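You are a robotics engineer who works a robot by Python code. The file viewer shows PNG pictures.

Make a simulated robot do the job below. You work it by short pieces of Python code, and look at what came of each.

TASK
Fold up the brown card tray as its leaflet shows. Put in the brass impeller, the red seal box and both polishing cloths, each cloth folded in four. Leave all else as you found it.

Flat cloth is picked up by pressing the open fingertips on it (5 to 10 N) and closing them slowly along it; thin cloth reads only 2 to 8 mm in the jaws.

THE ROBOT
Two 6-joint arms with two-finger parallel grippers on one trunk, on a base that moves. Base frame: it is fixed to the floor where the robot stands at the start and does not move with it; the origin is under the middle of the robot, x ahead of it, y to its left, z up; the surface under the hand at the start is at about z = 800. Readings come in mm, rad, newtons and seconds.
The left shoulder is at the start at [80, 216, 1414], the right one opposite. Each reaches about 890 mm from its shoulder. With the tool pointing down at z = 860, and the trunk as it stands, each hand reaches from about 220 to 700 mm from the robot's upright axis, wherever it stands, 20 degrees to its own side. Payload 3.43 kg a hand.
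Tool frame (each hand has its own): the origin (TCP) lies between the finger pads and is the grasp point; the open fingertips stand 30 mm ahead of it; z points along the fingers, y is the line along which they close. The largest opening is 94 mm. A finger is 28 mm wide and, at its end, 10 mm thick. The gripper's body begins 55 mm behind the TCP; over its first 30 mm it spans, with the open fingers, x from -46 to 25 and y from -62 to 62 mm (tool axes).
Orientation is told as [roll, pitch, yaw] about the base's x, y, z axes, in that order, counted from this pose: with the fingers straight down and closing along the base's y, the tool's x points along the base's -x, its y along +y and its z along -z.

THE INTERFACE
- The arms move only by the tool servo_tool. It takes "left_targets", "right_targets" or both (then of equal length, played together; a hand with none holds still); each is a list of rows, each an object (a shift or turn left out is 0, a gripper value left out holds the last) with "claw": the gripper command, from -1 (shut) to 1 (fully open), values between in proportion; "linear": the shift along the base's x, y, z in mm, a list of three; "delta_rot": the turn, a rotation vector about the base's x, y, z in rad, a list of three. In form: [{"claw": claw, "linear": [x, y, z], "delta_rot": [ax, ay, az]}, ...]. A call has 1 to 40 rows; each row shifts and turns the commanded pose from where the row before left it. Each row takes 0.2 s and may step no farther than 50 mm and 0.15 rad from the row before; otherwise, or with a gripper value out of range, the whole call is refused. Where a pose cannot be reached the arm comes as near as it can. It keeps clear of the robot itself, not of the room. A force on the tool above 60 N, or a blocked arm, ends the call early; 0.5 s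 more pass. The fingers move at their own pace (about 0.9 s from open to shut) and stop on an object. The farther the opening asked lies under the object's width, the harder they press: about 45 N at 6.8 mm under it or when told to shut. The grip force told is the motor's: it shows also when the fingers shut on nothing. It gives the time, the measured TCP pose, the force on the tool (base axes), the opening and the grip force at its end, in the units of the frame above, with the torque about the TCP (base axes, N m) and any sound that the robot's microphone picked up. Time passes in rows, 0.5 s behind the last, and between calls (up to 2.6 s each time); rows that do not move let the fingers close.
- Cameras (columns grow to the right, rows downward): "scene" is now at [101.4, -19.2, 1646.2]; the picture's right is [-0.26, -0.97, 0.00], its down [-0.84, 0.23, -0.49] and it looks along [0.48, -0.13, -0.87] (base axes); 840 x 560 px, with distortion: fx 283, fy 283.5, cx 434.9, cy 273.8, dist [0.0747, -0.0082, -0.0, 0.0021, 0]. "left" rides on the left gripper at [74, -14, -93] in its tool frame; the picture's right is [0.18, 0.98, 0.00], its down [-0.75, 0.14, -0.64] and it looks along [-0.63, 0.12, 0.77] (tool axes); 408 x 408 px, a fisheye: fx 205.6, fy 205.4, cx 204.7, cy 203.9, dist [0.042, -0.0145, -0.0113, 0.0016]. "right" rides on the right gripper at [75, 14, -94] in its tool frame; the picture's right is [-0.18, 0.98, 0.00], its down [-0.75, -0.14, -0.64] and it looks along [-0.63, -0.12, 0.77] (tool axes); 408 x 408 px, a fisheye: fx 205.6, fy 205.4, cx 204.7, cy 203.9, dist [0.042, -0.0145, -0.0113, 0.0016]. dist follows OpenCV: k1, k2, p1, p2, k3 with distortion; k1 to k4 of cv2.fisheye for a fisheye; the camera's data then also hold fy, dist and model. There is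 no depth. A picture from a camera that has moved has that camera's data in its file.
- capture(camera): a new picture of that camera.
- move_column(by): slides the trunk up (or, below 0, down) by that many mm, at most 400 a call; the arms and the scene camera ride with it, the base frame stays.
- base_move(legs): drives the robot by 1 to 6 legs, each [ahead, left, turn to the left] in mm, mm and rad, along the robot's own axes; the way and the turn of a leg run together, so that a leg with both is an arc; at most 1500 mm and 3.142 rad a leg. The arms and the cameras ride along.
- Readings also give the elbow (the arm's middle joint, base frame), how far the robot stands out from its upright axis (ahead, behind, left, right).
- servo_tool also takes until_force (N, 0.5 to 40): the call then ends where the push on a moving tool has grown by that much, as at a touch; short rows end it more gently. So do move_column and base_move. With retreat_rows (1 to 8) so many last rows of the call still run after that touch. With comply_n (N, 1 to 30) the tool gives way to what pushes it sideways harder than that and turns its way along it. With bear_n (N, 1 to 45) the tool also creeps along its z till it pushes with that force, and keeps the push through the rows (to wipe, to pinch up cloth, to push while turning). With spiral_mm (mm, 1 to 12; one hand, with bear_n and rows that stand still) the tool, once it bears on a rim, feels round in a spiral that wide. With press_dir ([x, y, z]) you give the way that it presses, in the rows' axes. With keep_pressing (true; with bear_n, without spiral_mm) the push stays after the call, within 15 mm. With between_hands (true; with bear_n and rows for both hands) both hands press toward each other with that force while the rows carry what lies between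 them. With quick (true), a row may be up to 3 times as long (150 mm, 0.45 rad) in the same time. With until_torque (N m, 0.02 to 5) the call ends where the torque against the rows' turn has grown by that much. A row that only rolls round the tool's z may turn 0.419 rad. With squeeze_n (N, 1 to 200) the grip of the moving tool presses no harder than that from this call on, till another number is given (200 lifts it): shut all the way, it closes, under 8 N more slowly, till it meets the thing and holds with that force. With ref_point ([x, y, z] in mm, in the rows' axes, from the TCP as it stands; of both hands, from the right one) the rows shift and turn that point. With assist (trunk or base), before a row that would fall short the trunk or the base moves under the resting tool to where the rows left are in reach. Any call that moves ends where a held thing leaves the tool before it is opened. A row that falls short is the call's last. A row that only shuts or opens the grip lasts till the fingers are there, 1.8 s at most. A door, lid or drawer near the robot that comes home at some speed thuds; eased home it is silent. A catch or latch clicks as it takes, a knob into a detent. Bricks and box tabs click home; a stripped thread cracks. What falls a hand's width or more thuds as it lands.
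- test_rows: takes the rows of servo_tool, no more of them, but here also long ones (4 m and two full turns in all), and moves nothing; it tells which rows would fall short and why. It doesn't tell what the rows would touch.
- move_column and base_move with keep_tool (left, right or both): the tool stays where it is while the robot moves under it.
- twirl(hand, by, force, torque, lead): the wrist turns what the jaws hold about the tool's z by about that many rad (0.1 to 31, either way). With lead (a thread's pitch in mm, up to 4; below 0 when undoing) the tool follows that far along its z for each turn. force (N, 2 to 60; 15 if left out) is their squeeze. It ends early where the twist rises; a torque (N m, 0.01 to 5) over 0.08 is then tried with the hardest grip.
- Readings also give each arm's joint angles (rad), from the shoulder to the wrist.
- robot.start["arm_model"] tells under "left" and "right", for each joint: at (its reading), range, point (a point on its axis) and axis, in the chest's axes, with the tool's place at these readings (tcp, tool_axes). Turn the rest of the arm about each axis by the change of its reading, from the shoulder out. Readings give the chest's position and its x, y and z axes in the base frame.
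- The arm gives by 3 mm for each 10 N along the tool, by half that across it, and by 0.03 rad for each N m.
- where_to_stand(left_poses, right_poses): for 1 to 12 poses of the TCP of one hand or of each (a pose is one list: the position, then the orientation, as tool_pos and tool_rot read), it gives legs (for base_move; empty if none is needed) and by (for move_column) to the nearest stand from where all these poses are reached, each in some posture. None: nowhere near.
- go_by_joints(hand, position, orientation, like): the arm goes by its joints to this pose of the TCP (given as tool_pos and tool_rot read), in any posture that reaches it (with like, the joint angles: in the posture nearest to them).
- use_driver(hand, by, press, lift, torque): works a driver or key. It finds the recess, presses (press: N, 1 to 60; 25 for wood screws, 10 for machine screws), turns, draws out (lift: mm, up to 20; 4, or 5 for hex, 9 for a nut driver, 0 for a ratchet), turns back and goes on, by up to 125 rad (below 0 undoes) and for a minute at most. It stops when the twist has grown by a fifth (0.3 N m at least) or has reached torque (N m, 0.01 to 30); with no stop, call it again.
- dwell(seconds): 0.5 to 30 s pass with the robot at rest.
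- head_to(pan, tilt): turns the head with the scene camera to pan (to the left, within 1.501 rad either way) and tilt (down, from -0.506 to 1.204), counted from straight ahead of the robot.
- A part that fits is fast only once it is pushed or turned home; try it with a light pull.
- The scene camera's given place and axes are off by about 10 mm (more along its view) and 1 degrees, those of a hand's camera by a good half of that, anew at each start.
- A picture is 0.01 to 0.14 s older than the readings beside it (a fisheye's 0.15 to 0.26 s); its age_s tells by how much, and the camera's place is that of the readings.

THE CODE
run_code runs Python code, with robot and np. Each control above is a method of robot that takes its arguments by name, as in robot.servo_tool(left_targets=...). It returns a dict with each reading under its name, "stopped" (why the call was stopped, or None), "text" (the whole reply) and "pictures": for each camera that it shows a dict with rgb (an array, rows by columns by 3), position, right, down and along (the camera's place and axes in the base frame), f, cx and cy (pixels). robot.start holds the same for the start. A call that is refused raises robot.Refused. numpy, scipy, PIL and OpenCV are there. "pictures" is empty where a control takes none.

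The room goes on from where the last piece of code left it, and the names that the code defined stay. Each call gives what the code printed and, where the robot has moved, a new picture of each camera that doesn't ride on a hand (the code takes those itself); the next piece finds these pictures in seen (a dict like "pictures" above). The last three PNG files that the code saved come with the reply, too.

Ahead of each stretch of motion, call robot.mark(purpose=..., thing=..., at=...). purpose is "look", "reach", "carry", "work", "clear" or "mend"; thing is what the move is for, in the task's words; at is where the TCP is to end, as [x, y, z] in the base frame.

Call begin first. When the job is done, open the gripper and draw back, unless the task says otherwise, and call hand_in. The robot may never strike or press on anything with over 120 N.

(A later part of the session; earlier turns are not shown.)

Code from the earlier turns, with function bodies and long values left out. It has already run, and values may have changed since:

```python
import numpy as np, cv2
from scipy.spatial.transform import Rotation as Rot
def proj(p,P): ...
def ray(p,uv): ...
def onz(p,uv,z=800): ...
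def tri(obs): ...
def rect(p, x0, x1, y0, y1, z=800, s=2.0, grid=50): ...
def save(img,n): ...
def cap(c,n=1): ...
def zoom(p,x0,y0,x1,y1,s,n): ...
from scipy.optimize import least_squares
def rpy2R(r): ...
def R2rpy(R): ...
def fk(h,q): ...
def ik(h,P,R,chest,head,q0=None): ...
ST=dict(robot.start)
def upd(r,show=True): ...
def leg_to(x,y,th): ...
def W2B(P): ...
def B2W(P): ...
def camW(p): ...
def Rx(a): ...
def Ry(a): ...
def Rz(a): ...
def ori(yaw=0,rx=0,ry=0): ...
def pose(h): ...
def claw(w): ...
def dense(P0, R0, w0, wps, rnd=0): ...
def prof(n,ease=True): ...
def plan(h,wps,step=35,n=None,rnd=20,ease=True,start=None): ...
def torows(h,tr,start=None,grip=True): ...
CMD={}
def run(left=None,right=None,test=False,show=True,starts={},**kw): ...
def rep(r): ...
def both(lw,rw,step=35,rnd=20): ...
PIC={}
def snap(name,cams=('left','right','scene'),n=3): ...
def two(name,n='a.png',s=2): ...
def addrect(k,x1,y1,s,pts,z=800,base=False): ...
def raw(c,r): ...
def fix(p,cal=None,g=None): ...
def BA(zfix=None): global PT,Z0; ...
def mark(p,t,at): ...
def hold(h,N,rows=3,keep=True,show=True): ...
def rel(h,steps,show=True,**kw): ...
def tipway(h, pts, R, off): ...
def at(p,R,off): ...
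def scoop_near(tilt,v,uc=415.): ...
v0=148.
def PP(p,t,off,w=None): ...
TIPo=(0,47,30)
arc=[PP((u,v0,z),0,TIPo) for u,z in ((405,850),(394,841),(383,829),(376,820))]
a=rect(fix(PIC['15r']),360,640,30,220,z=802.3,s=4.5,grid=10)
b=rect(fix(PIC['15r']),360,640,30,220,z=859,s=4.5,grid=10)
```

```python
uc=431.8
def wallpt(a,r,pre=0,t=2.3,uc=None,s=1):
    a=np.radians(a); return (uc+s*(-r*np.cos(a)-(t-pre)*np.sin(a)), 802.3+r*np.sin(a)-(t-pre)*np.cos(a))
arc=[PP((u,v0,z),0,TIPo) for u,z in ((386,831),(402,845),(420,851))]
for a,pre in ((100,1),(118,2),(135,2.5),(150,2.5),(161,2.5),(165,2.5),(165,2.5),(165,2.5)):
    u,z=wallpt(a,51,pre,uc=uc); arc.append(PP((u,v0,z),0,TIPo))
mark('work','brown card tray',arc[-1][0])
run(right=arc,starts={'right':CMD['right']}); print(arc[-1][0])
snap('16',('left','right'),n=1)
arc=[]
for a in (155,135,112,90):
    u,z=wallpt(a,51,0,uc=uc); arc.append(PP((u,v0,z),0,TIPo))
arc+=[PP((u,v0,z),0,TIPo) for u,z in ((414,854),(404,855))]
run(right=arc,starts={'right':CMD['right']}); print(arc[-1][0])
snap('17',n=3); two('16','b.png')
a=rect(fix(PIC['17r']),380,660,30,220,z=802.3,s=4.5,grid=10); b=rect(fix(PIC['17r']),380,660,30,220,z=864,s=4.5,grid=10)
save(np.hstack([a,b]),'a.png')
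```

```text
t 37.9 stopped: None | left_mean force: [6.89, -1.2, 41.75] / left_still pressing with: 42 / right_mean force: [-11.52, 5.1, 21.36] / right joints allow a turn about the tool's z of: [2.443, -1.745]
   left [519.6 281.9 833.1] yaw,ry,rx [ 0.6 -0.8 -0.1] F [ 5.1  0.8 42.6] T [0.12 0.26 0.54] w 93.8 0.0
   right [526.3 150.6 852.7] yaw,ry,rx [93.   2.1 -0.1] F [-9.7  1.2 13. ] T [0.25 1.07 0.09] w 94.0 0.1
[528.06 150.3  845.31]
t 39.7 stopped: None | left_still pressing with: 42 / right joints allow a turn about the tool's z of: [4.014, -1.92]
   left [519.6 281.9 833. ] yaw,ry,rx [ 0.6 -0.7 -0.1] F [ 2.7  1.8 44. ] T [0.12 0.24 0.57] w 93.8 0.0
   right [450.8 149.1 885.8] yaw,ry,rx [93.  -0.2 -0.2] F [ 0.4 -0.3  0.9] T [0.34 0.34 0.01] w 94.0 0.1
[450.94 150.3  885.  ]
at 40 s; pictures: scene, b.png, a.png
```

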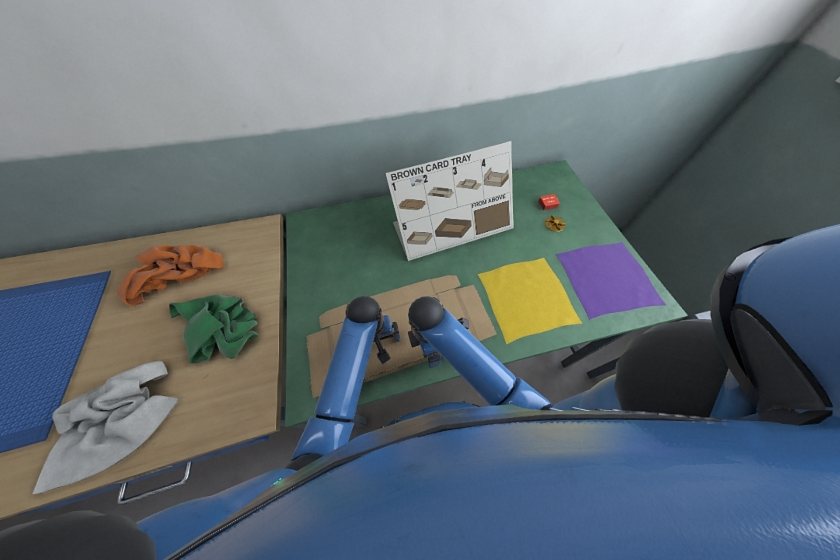

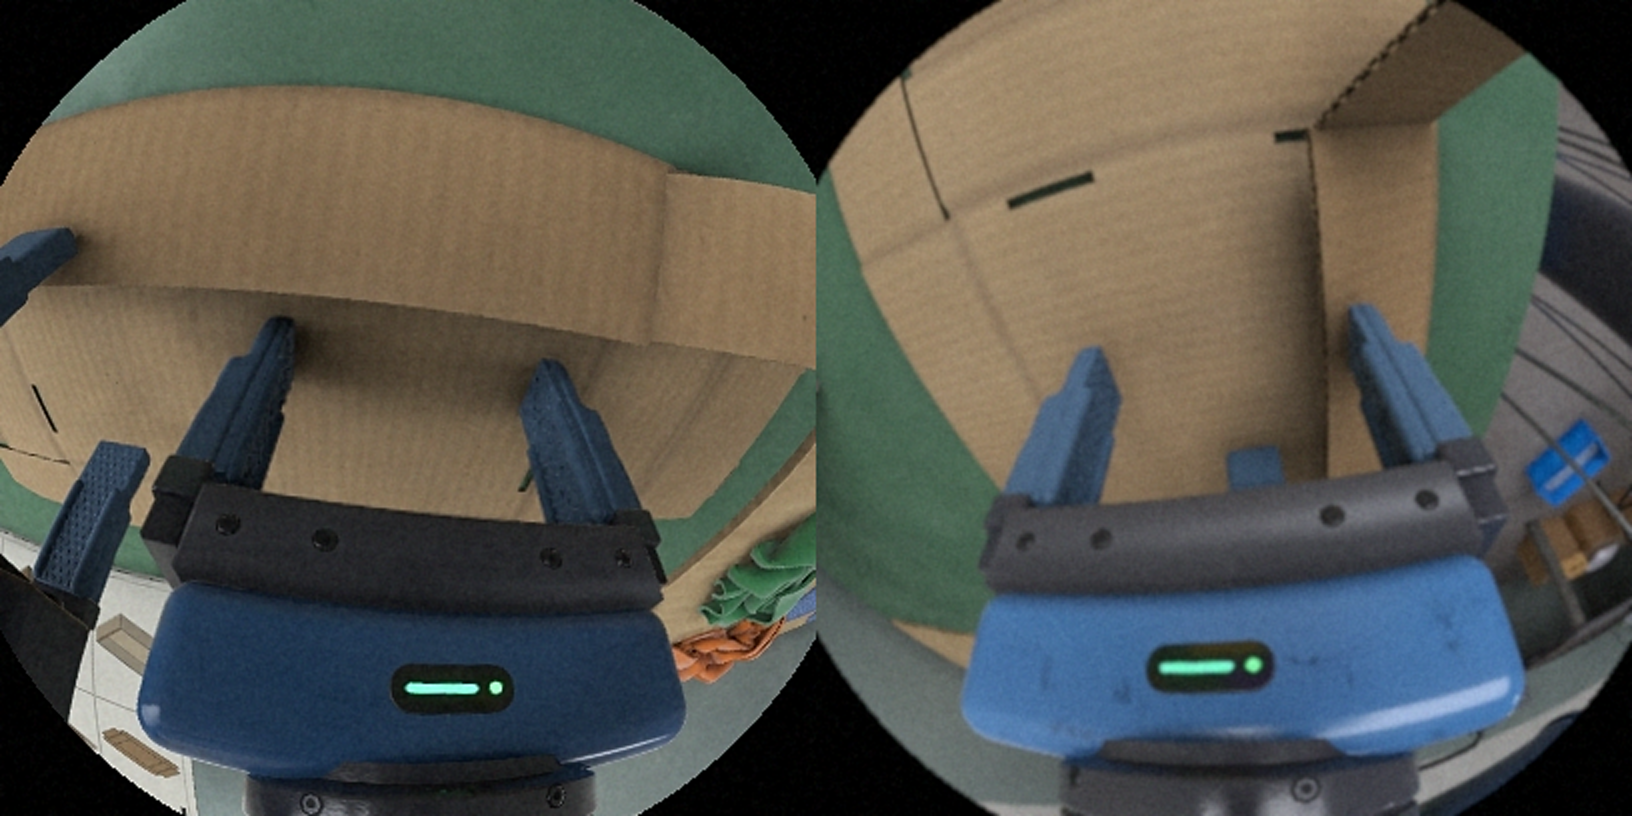

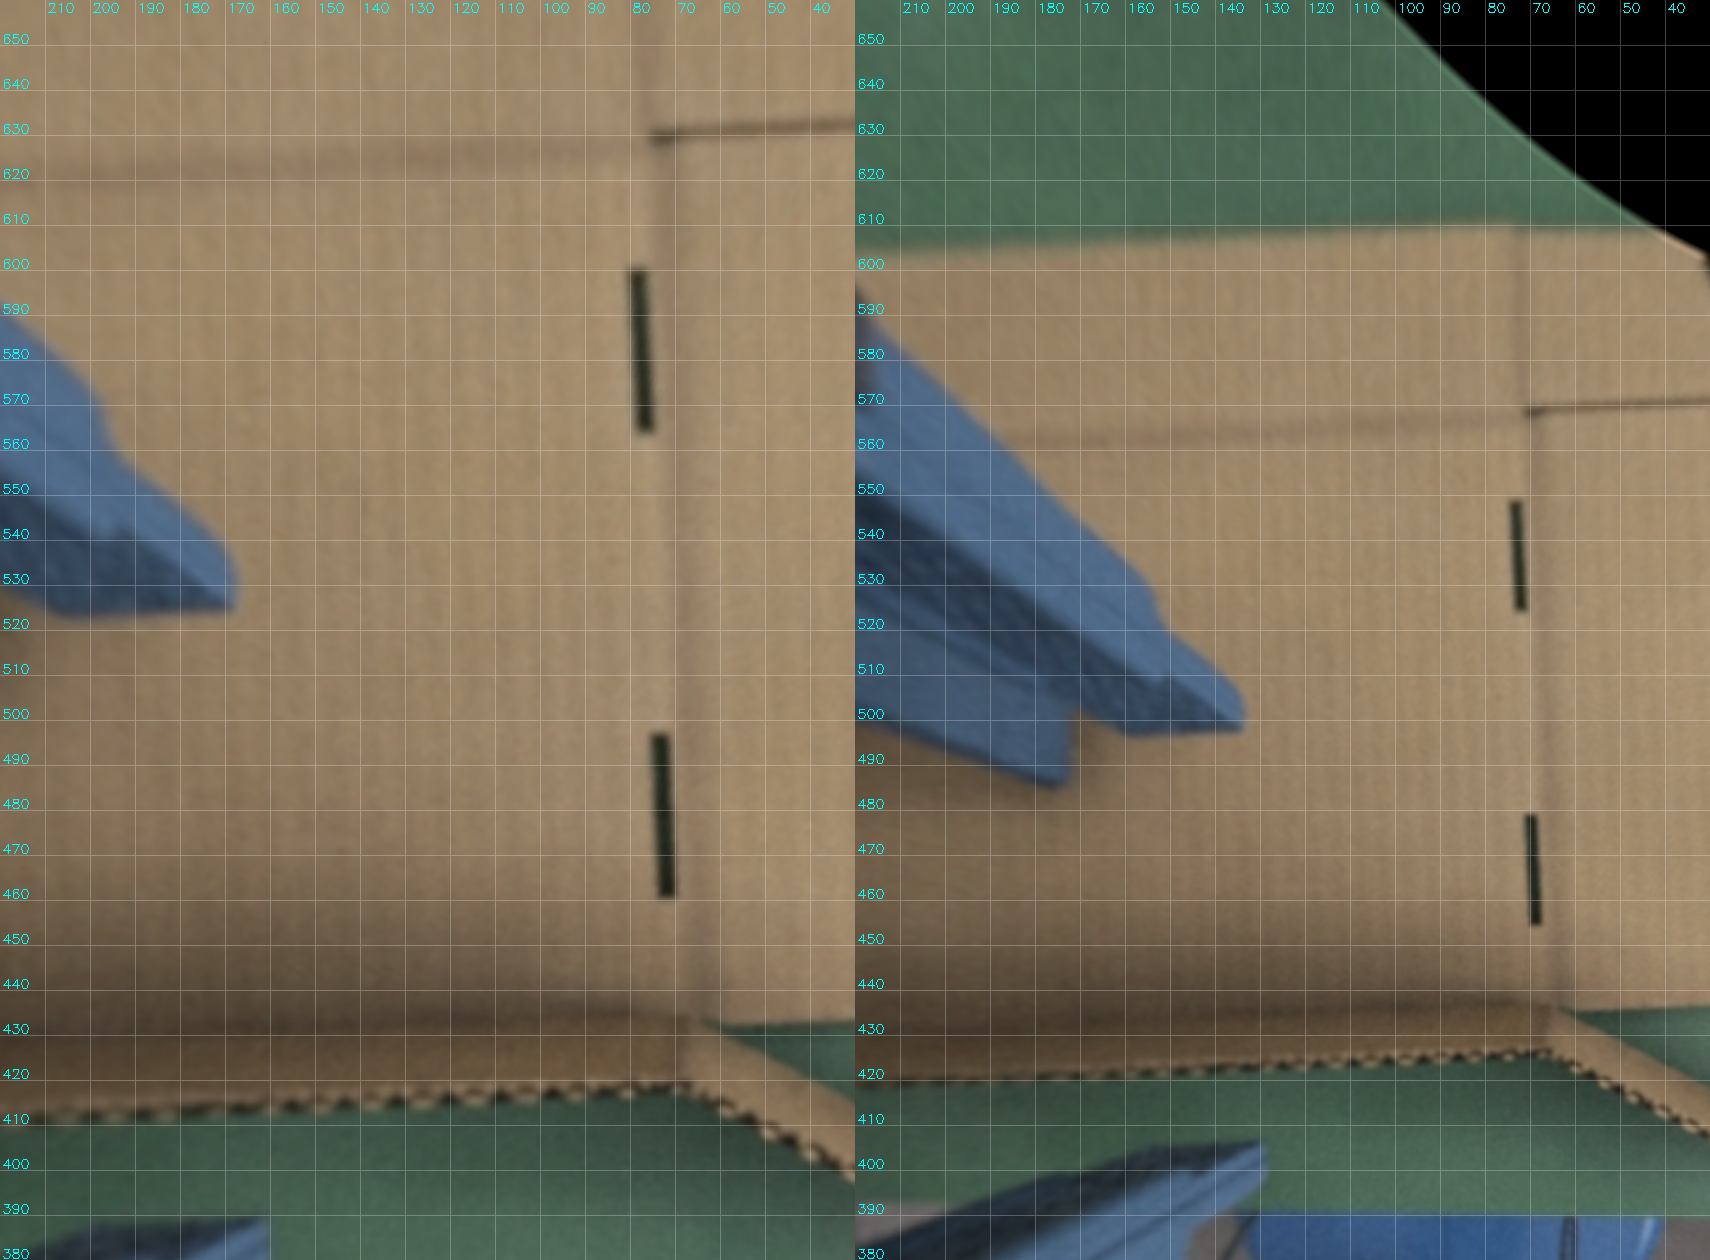

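```python
two('17')
zoom(PIC['17s'],295,250,515,420,7,'b.png')
zoom(PIC['16r'],200,0,380,140,7,'c.png')
```

```text
at 40 s; pictures: a.png, b.png, c.png
```

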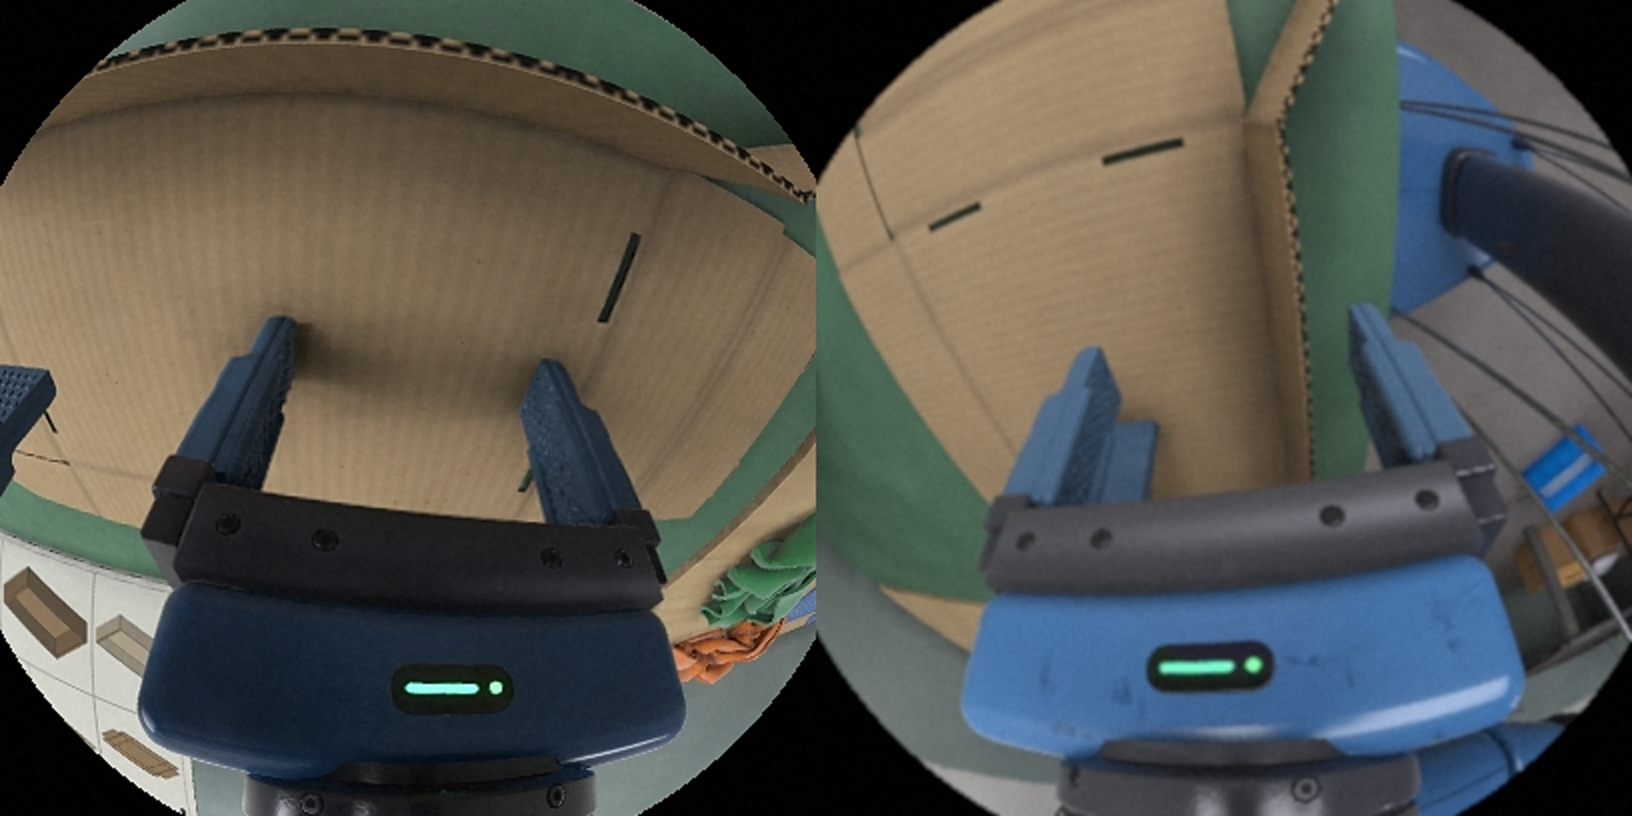

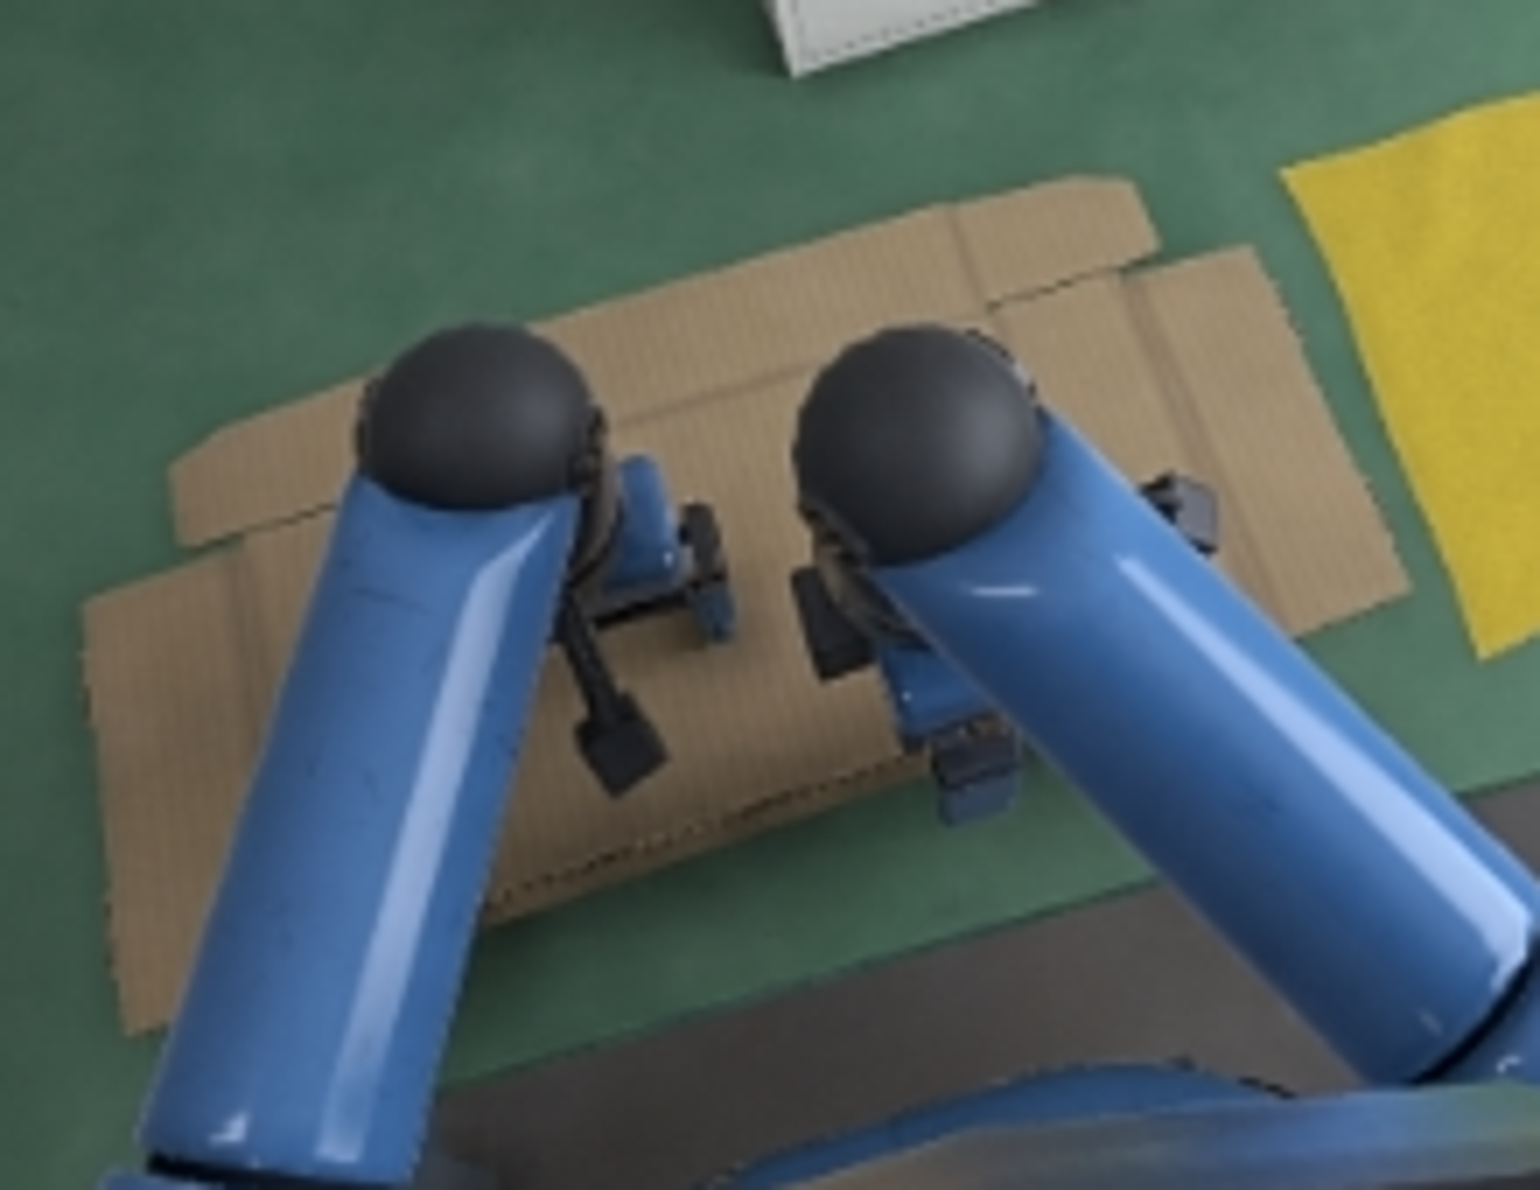

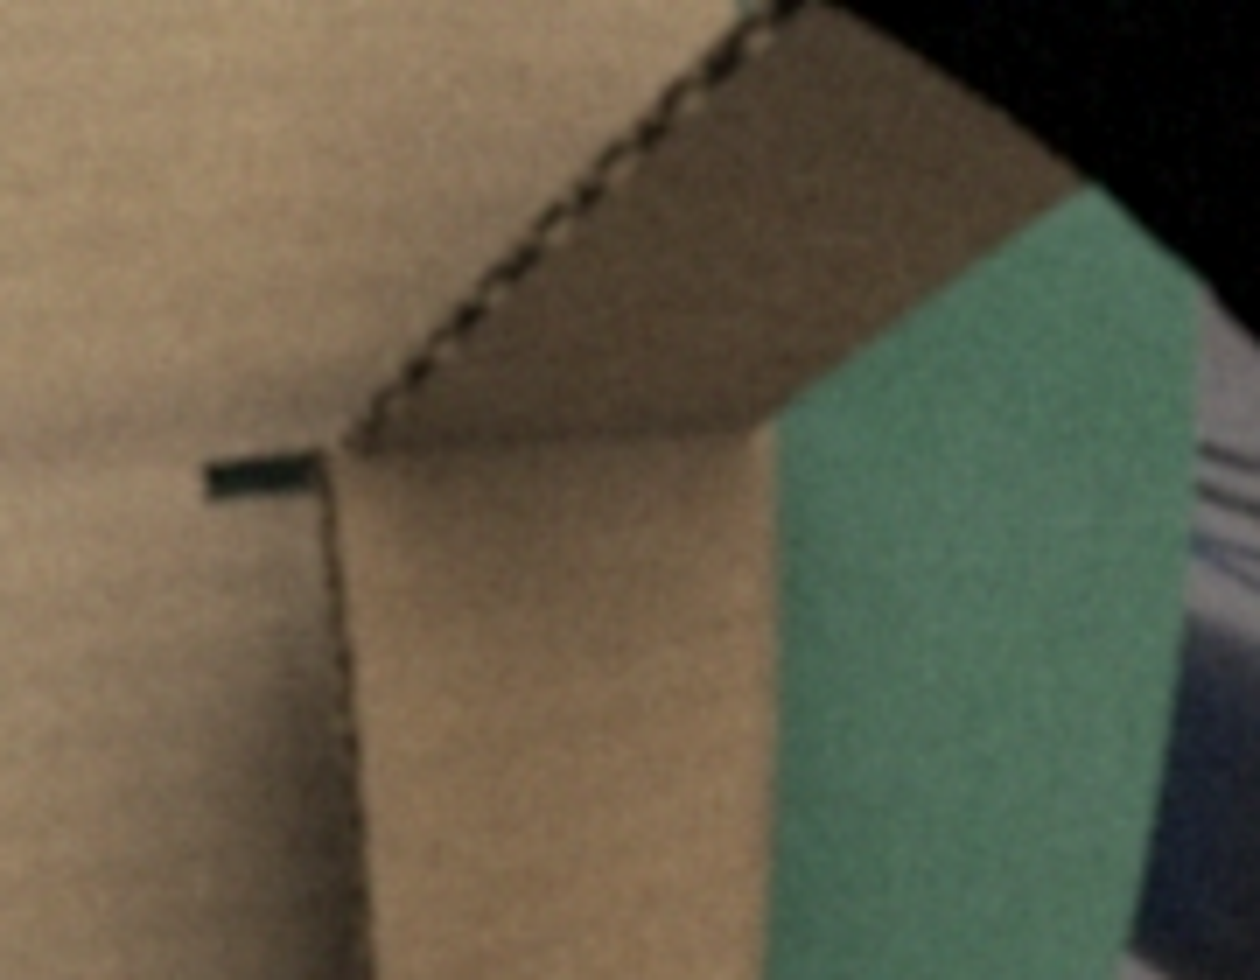

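```python
Rg=ori(92.8,ry=-6.5)
g=np.array([425.8,150,840.])
tr=plan('right',[((432,150,868),ori(92.8,ry=-4),70),(g,Rg,36)],step=18,rnd=5)
tr=tr+[(g,Rg,0.)]
mark('reach','brown card tray',g)
run(right=tr,starts={'right':CMD['right']},squeeze_n=20)
snap('18',('right',),n=1)
zoom(PIC['18r'],60,0,380,260,4,'a.png')
# plan of the next stretch, tested only
def LP(p,t,off,w=94.,yaw=-87.2):
    R=ori(yaw,ry=t); return (at(p,R,off),R,w)
print(ori(-87.2,ry=33))
lw=[((525,285,885),ori(-8),94),((575,290,915),ori(-50,ry=12),94),LP((655,290,860),30,(0,47,30))]
print(run(left=plan('left',lw+[LP((652,290,807),33,(0,47,30)),LP((632,290,807),33,(0,47,30))],step=38),test=True))
```

```text
t 44.6 stopped: None | left_still pressing with: 42 / right joints allow a turn about the tool's z of: [3.84, -1.92]
   left [519.6 281.9 833. ] yaw,ry,rx [ 0.5 -0.7 -0.1] F [ 3.1  1.3 41.3] T [0.11 0.21 0.56] w 93.8 0.1
   right [426.3 149.3 840.6] yaw,ry,rx [92.9 -6.4 -0.2] F [-0.1  1.3 -0.6] T [0.19 0.63 0.06] w 6.4 33.9
[[-0.04  0.84 -0.54]
 [ 1.    0.05  0.  ]
 [ 0.03 -0.54 -0.84]]
left hand would fall short: row 11 (row 11: joint 5 at its end (1 is at the shoulder); short by 4.0 mm and 0.07 rad; another posture of the arm reaches the last pose; with assist the robot looks for a place from which the rows are in reach)
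at 45 s; pictures: scene, a.png
```

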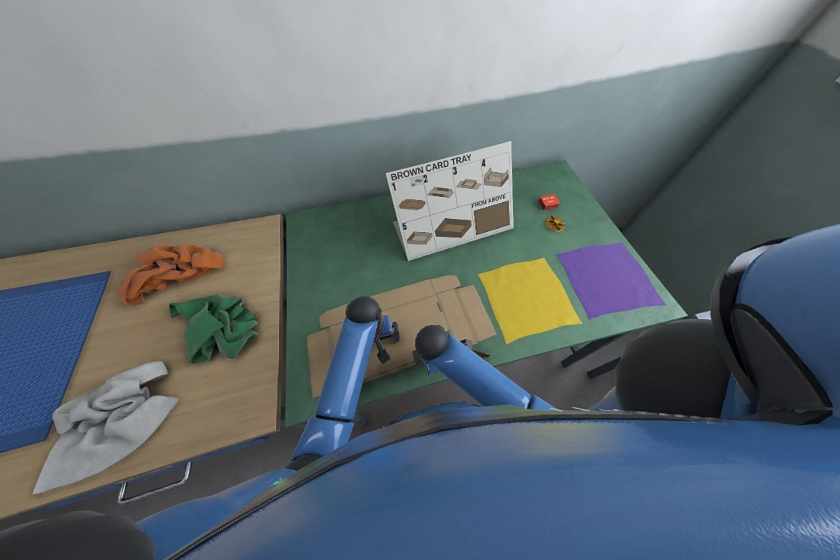

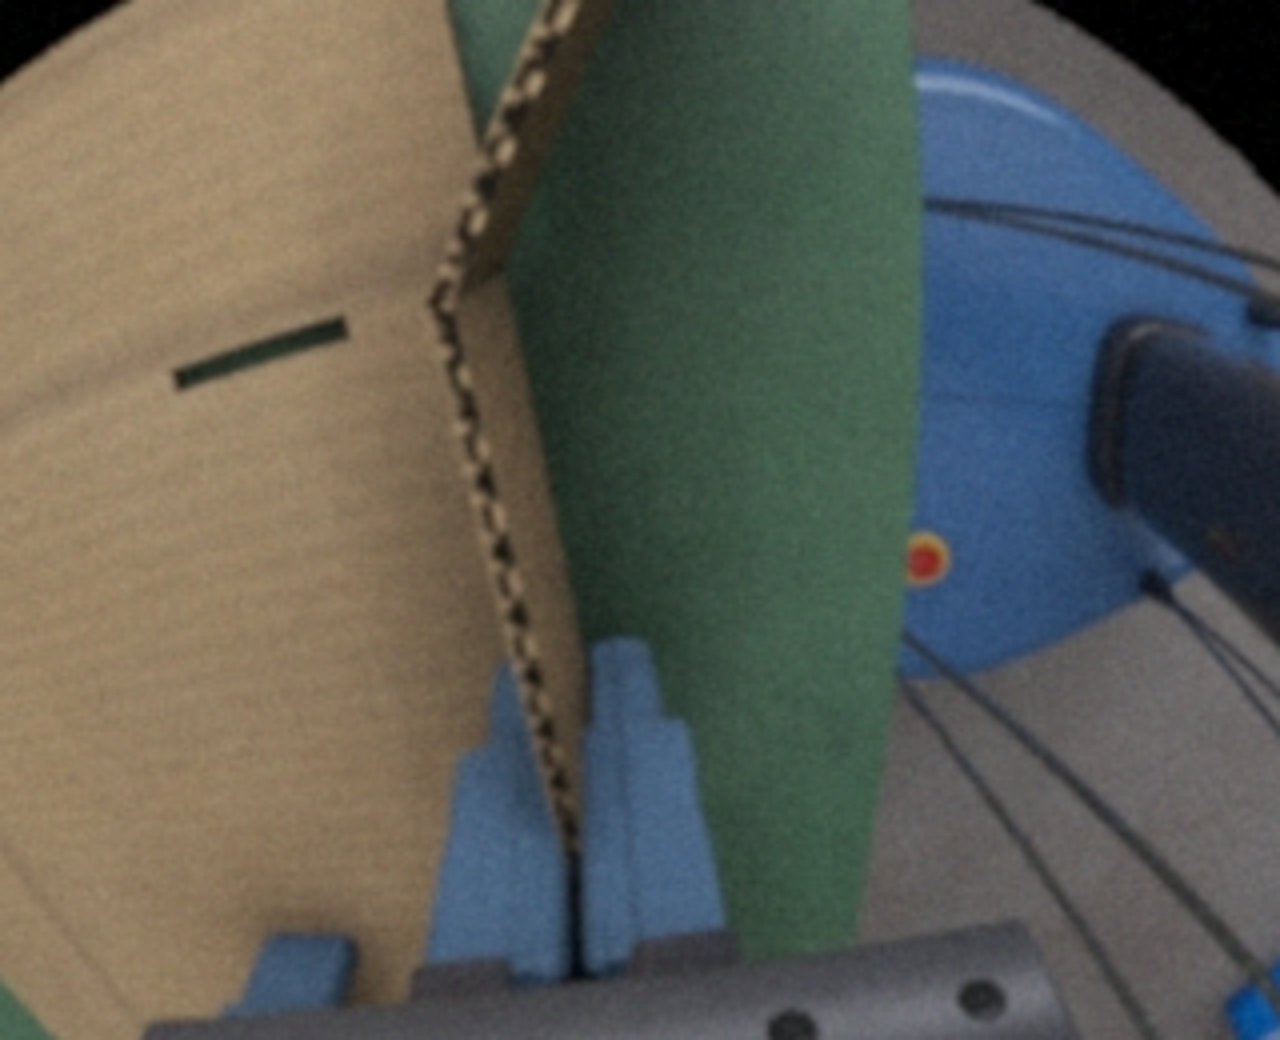

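```python
ch=B2W([192.4,152.7,1414.1]); print(ch)
def chk(h,wps,ch=ch):
    q=ST[h+'_joint angles']
    for w in wps:
        q,e=ik(h,w[0],w[1],ch,0,q); print(np.round(w[0]),q,round(e,1))
ucf=641-63
w=[LP((655,290,860),20,(0,47,30)),LP((652,290,806),28,(0,47,30)),LP((632,290,806),28,(0,47,30))]
for a,t in ((15,28),(30,24),(45,17),(60,10),(90,0)):
    w.append(LP((ucf+63*np.cos(np.radians(a)),290,802+63*np.sin(np.radians(a))),t,(0,47,18)))
chk('left',w)
```

```text
[ 125.01  211.44 1414.1 ]
[621. 288. 904.] [-0.28  0.44  0.    1.24  0.1  -2.01 -1.21] 0.1
[625. 288. 855.] [-0.26  0.58  0.    0.8   0.13 -1.85 -1.25] 0.0
[605. 288. 855.] [-0.27  0.5   0.    0.94  0.14 -1.91 -1.23] 0.0
[606. 288. 856.] [-0.27  0.5   0.    0.94  0.14 -1.91 -1.23] 0.0
[597. 288. 869.] [-0.29  0.41  0.    1.15  0.12 -1.96 -1.21] 0.0
[583. 288. 877.] [-0.31  0.29  0.    1.38  0.1  -1.95 -1.19] 0.0
[566. 288. 882.] [-0.34  0.18  0.    1.57  0.06 -1.91 -1.17] 0.0
[531. 288. 883.] [-0.4   0.    0.    1.8   0.   -1.8  -1.12] 0.0
at 45 s; pictures: none, as the robot has not moved
```

```python
def about(P,R,c,Q,shift=(0,0,0)):
    c=np.array(c,float); return c+Q@(np.array(P)-c)+np.array(shift,float), Q@R
g0,Rg0=CMD['right'][:2]
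Q=Rot.from_rotvec(np.radians(-12.5)*(Rz(2.8)@[0,1,0])).as_matrix()
g1,Rg1=about(g0,Rg0,(430,150,801),Q,(-40,0,14)); print(g1)
lw=[((522,284,885),ori(-6),94),((570,290,915),ori(-50,ry=8),94),LP((650,290,880),16,(0,47,30)),LP((659,290,835),23,(0,47,30)),LP((659,290,822),26,(0,47,30))]
tl=plan('left',lw,step=36,rnd=12)
tr=[(g0,Rg0,0.)]*3+plan('right',[(g1,Rg1,0.)],n=5,start=(g0,Rg0,0.))
print(len(tl),run(left=tl,right=tr,starts={'right':CMD['right']},test=True))
mark('reach','brown card tray',tl[-1][0])
run(left=tl,right=tr,starts={'right':CMD['right']}); print(tl[-1][0])
snap('19',n=3); two('19')
```

```text
[377.47 149.59 852.17]
16 every row is in reach
t 48.9 stopped: None | left joints allow a turn about the tool's z of: [1.745, -4.189] / right joints allow a turn about the tool's z of: [3.665, -2.269]
   left [626.  289.1 852.5] yaw,ry,rx [-88.2  25.5   0.7] F [1.2 0.3 4.3] T [-0.19 -0.14  0.41] w 93.8 0.1
   right [377.9 148.7 852.1] yaw,ry,rx [ 92.8 -18.8   0.3] F [ 1.9  0.2 -1.9] T [ 0.23  0.56 -0.07] w 6.4 33.9
[629.96 287.7  869.54]
at 49 s; pictures: scene, a.png
```

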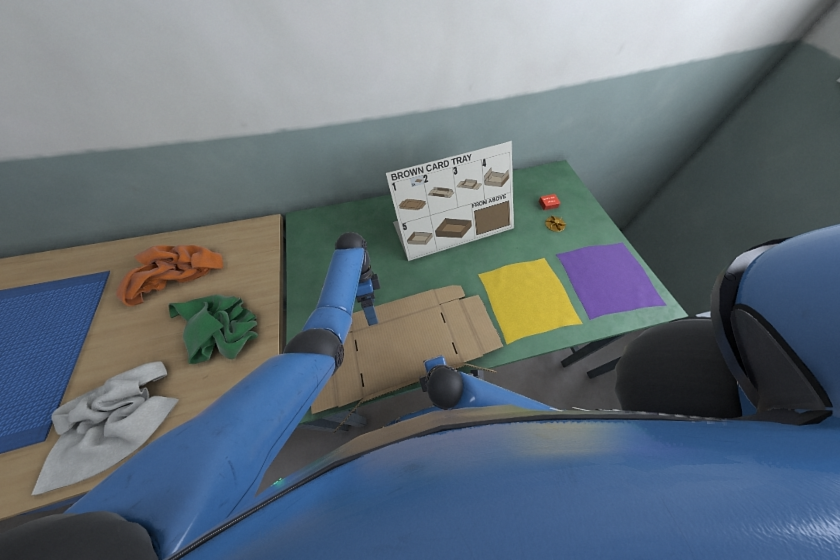

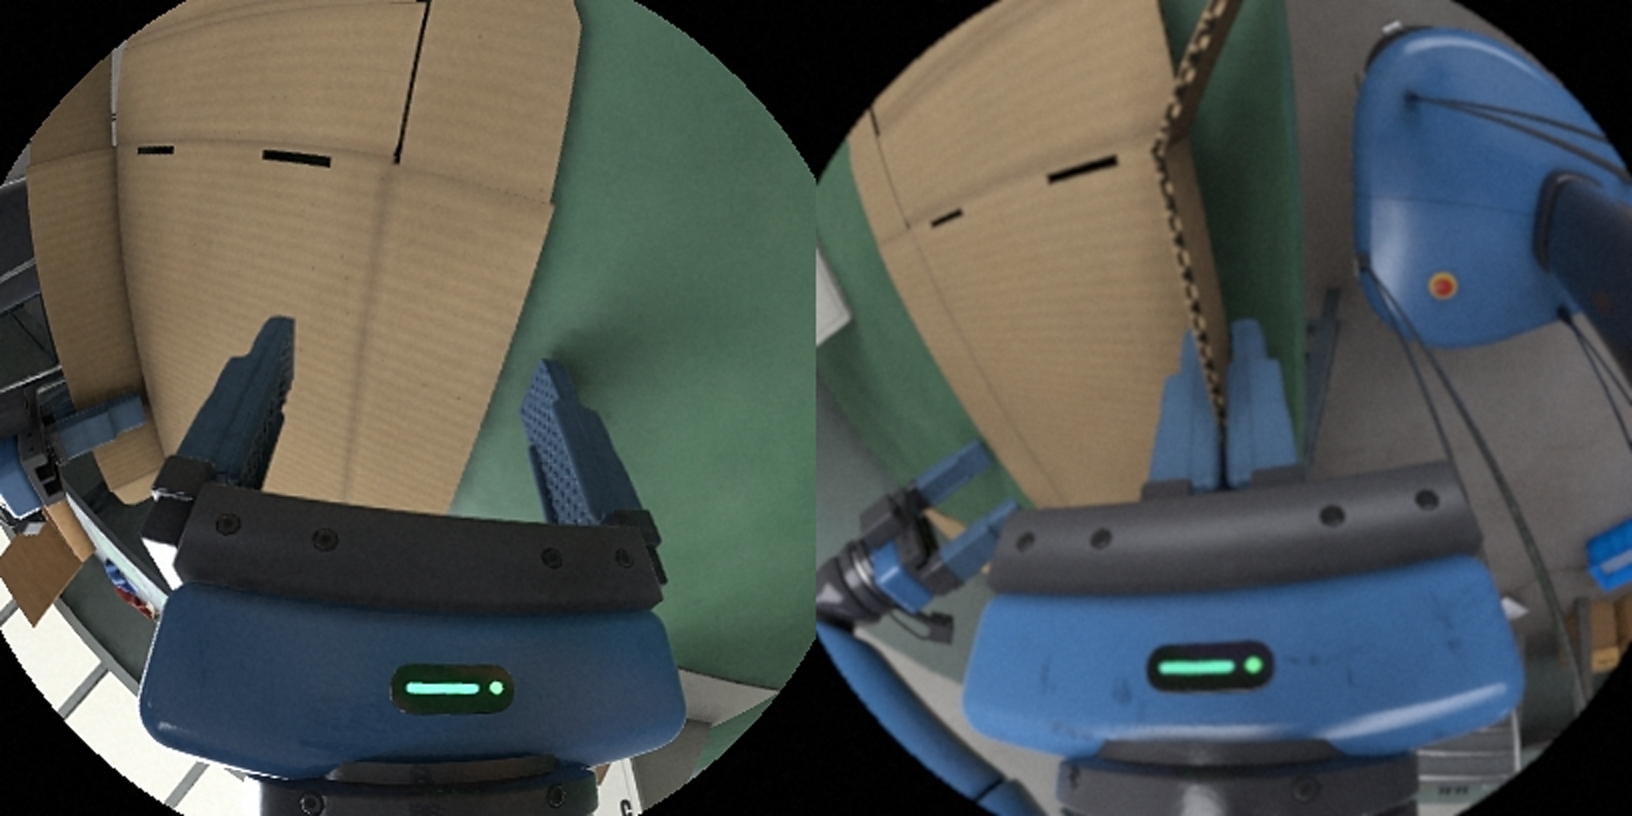

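```python
c0=np.mean([PT[n] for n in ('sLF1','sLF2','sLN1','sLN2','sRF1','sRF2','sRN1','sRN2')],0)
bb=np.mean([PT['sL'+k]-PT['sR'+k] for k in ('F1','F2','N1','N2')],0); bb/=np.linalg.norm(bb); aa=np.array([bb[1],-bb[0]])
TP={n:np.array([(p-c0)@aa,(p-c0)@bb,0]) for n,p in PT.items() if n[0] in 'sceiw'}
print({n:v[:2].round(1).tolist() for n,v in TP.items()})
for s,sb in (('L',1),('R',-1)):
    for n,a in (('F1',70.2),('F2',33.3),('N1',-33.3),('N2',-70.2)): TP['s'+s+n]=np.array([a,sb*137.4,0])
    TP['c'+s+'F']=np.array([98.9,sb*141.4,0]);TP['c'+s+'N']=np.array([-98.9,sb*141.4,0])
def half(c,r,off=0): return np.array([(c-off+.5)/2-.5,(r+.5)/2-.5])
def pnp(obs,flat=False,x0=(500,213,802.5,0,0,0)):
    def T(x): return Rot.from_euler('zyx',x[3:6],degrees=True).as_matrix()
    def f(x):
        r=[(proj(fix(PIC[k]),x[:3]+T(x)@TP[n])[0]-uv) for k,n,uv in obs]
        if flat: r.append([(x[2]-802.5)*3,x[4]*30,x[5]*30])
        return np.concatenate(r)
    s=least_squares(f,np.array(x0,float)); print('tray',s.x,'rms',np.sqrt(np.mean(s.fun**2)).round(2)); return s.x[:3],T(s.x)
o=[('19l',n,half(*p)) for n,p in dict(sLN2=(138,150),sLN1=(174,150),sLF2=(263,156),sLF1=(330,161),cLF=(397,162)).items()]
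o+=[('19r',n,half(*p,816)) for n,p in dict(sRN2=(1117,160),sRN1=(1049,179),sRF2=(962,212),sRF1=(932,223),cRF=(909,227)).items()]
c,T=pnp(o)
print(c+T@[159.5,78,0],c+T@[-97,-62,0],c+T@[97,78,0])
```

```text
{'cLF': [98.5, 141.3], 'cLN': [-98.7, 140.9], 'cRF': [99.1, -142.0], 'cRN': [-99.3, -141.4], 'eLF1': [142.3, 234.0], 'eLF2': [153.9, 208.1], 'eLN1': [-142.2, 233.3], 'eLN2': [-153.5, 208.8], 'eRF1': [141.8, -233.7], 'eRF2': [155.7, -209.1], 'iLF': [91.3, 275.8], 'iLN': [-91.4, 275.3], 'iRF': [90.6, -276.2], 'iRN': [-92.3, -275.9], 'sLF1': [70.0, 137.4], 'sLF2': [33.0, 137.2], 'sLN1': [-32.9, 137.7], 'sLN2': [-70.0, 137.4], 'sRF1': [70.3, -137.5], 'sRF2': [33.2, -137.7], 'sRN1': [-33.6, -137.1], 'sRN2': [-69.9, -137.3], 'wLF': [159.1, 141.9], 'wLN': [-159.4, 140.5], 'wRF': [159.8, -141.4], 'wRN': [-159.6, -140.9]}
tray [484.42 212.62 809.74   2.97   3.33  -1.09] rms 0.93
[639.41 298.59 799.08] [390.92 145.8  816.45] [577.1  295.42 802.77]
at 49 s; pictures: none, as the robot has not moved
```

```python
Q=Rot.from_rotvec(np.radians(-6)*(Rz(2.8)@[0,1,0])).as_matrix()
g2,Rg2=about(g1,Rg1,(390,150,815),Q,(0,0,24)); print(g2)
tr=plan('right',[(g2,Rg2,0.)],n=3,start=(g1,Rg1,0.))
print(run(right=tr,starts={'right':CMD['right']},test=True))
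mark('carry','brown card tray',g2)
run(right=tr,starts={'right':CMD['right']})
snap('20',n=2); two('20')
```

```text
[373.66 149.41 874.65]
every row is in reach
t 50.0 stopped: None | right joints allow a turn about the tool's z of: [3.491, -2.443]
   left [625.9 289.  852.5] yaw,ry,rx [-88.2  25.5   0.7] F [1.4 0.2 4.2] T [-0.18 -0.11  0.41] w 93.8 0.0
   right [374.1 148.4 874.8] yaw,ry,rx [ 92.7 -24.8   0.6] F [ 0.8  0.9 -3.5] T [ 0.23  0.26 -0.25] w 6.4 33.7
at 50 s; pictures: scene, a.png
```

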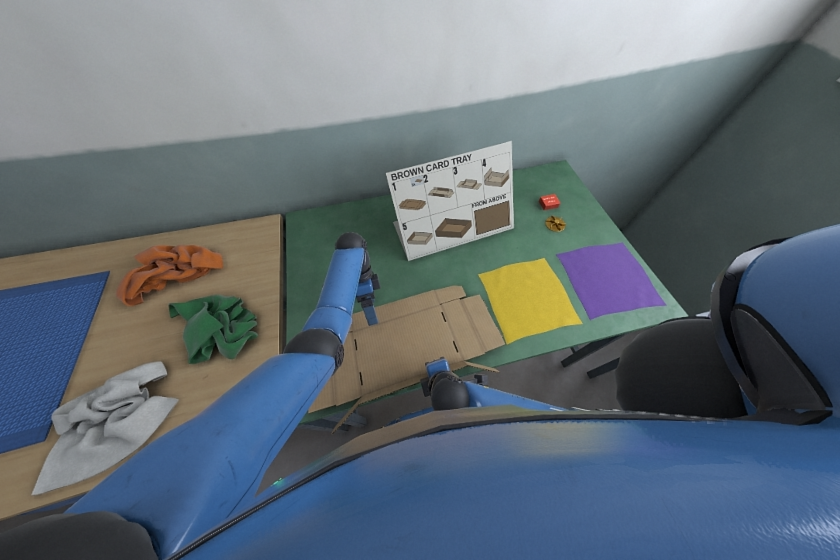

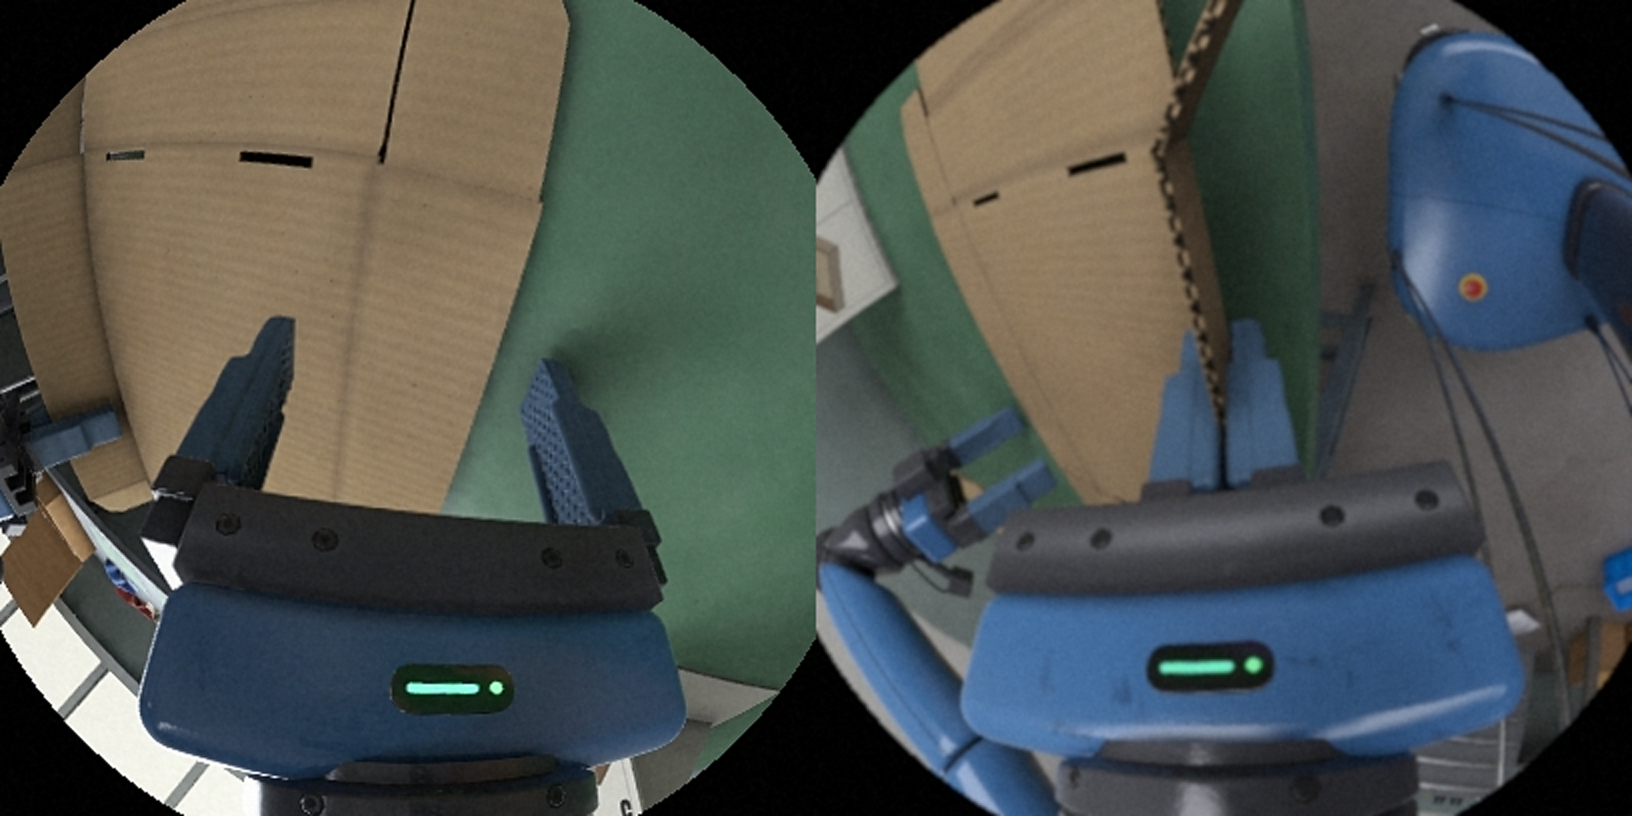

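```python
YW=-0.75
ucf=590.7-63
w=[LP((604,290,807),25,(0,47,30),yaw=-90.75),LP((584,290,806),25,(0,47,30),yaw=-90.75)]
for a,t in ((15,24),(30,20),(45,14),(60,8),(90,0)):
    w.append(LP((ucf+63*np.cos(np.radians(a)),290,802+63*np.sin(np.radians(a))),t,(0,47,18),yaw=-90.75))
chk('left',w)
Rs=ori(90+YW,ry=-6.5); gs=np.array([327,150,840.5])
tr=plan('right',[((345,150,858),ori(90.5,ry=-14),0.),(gs,Rs,0.)],step=18,rnd=6,start=(g2,Rg2,0.))
tr2=plan('right',[((328,150,880),ori(90+YW,ry=-5),40),((335,150,902),ori(90+YW,ry=-3),60),((396,150,902),ori(90+YW),94),((398,150,836),ori(90+YW),94)],step=30,rnd=8,start=(gs,Rs,30.))
lw=[LP((645,290,813),25,(0,47,30),yaw=-89),LP((604,290,809),25,(0,47,30),yaw=-90.75)]
tl=plan('left',lw,n=6)
print(len(tr),len(tr2),run(left=[(pose('left')[0]+[0,0,5],pose('left')[1],94.)]*3+tl,right=tr+tr2,starts={'right':CMD['right']},test=True))
```

```text
[574. 291. 854.] [-0.29  0.35  0.    1.19  0.13 -1.96 -1.27] 0.0
[554. 291. 853.] [-0.3   0.29  0.    1.27  0.14 -1.98 -1.25] 0.0
[553. 291. 854.] [-0.31  0.28  0.    1.3   0.13 -1.98 -1.25] 0.0
[544. 291. 866.] [-0.32  0.21  0.    1.45  0.12 -1.99 -1.23] 0.0
[531. 291. 875.] [-0.35  0.12  0.    1.61  0.09 -1.96 -1.21] 0.0
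[515. 291. 881.] [-0.38  0.03  0.    1.76  0.06 -1.91 -1.19] 0.0
[481. 291. 883.] [-0.46 -0.13  0.    1.93  0.   -1.81 -1.12] 0.0
7 8 every row is in reach
at 50 s; pictures: scene
```

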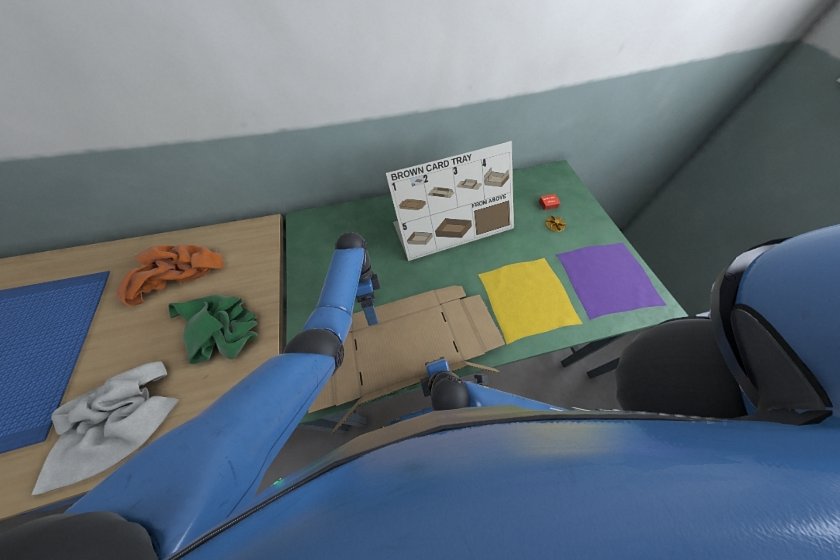

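```python
tl=plan('left',lw,n=7)
tr=tr+[(gs,Rs,0.),(gs,Rs,44.)]
mark('carry','brown card tray',gs)
run(left=tl,right=tr,starts={'right':CMD['right']}); print(tl[-1][0])
snap('21',n=3); two('21')
a=rect(fix(PIC['21r']),280,560,0,200,z=802.5,s=4,grid=10); b=rect(fix(PIC['21r']),280,560,0,200,z=863,s=4,grid=10)
save(np.hstack([a,b]),'b.png')
save(rect(fix(PIC['21l']),300,640,180,480,z=802.5,s=3.5,grid=10),'c.png')
```

```text
t 52.2 stopped: None | left_mean force: [2.3, -1.3, -0.99] / right_mean force: [0.31, 0.59, -0.14] / left joints allow a turn about the tool's z of: [1.745, -4.189] / right joints allow a turn about the tool's z of: [0.873, -2.443]
   left [573.9 290.6 855.3] yaw,ry,rx [-90.5  25.5   0.1] F [ 2.6 -0.3 -1. ] T [-0.07  0.18  0.32] w 94.0 0.0
   right [327.7 149.4 840.6] yaw,ry,rx [89.3 -6.4 -0.2] F [-0.2  1.3 -1.7] T [ 0.16  0.34 -0.11] w 44.4 0.0
[574.09 290.62 856.05]
at 52 s; pictures: scene, a.png, b.png, c.png
```

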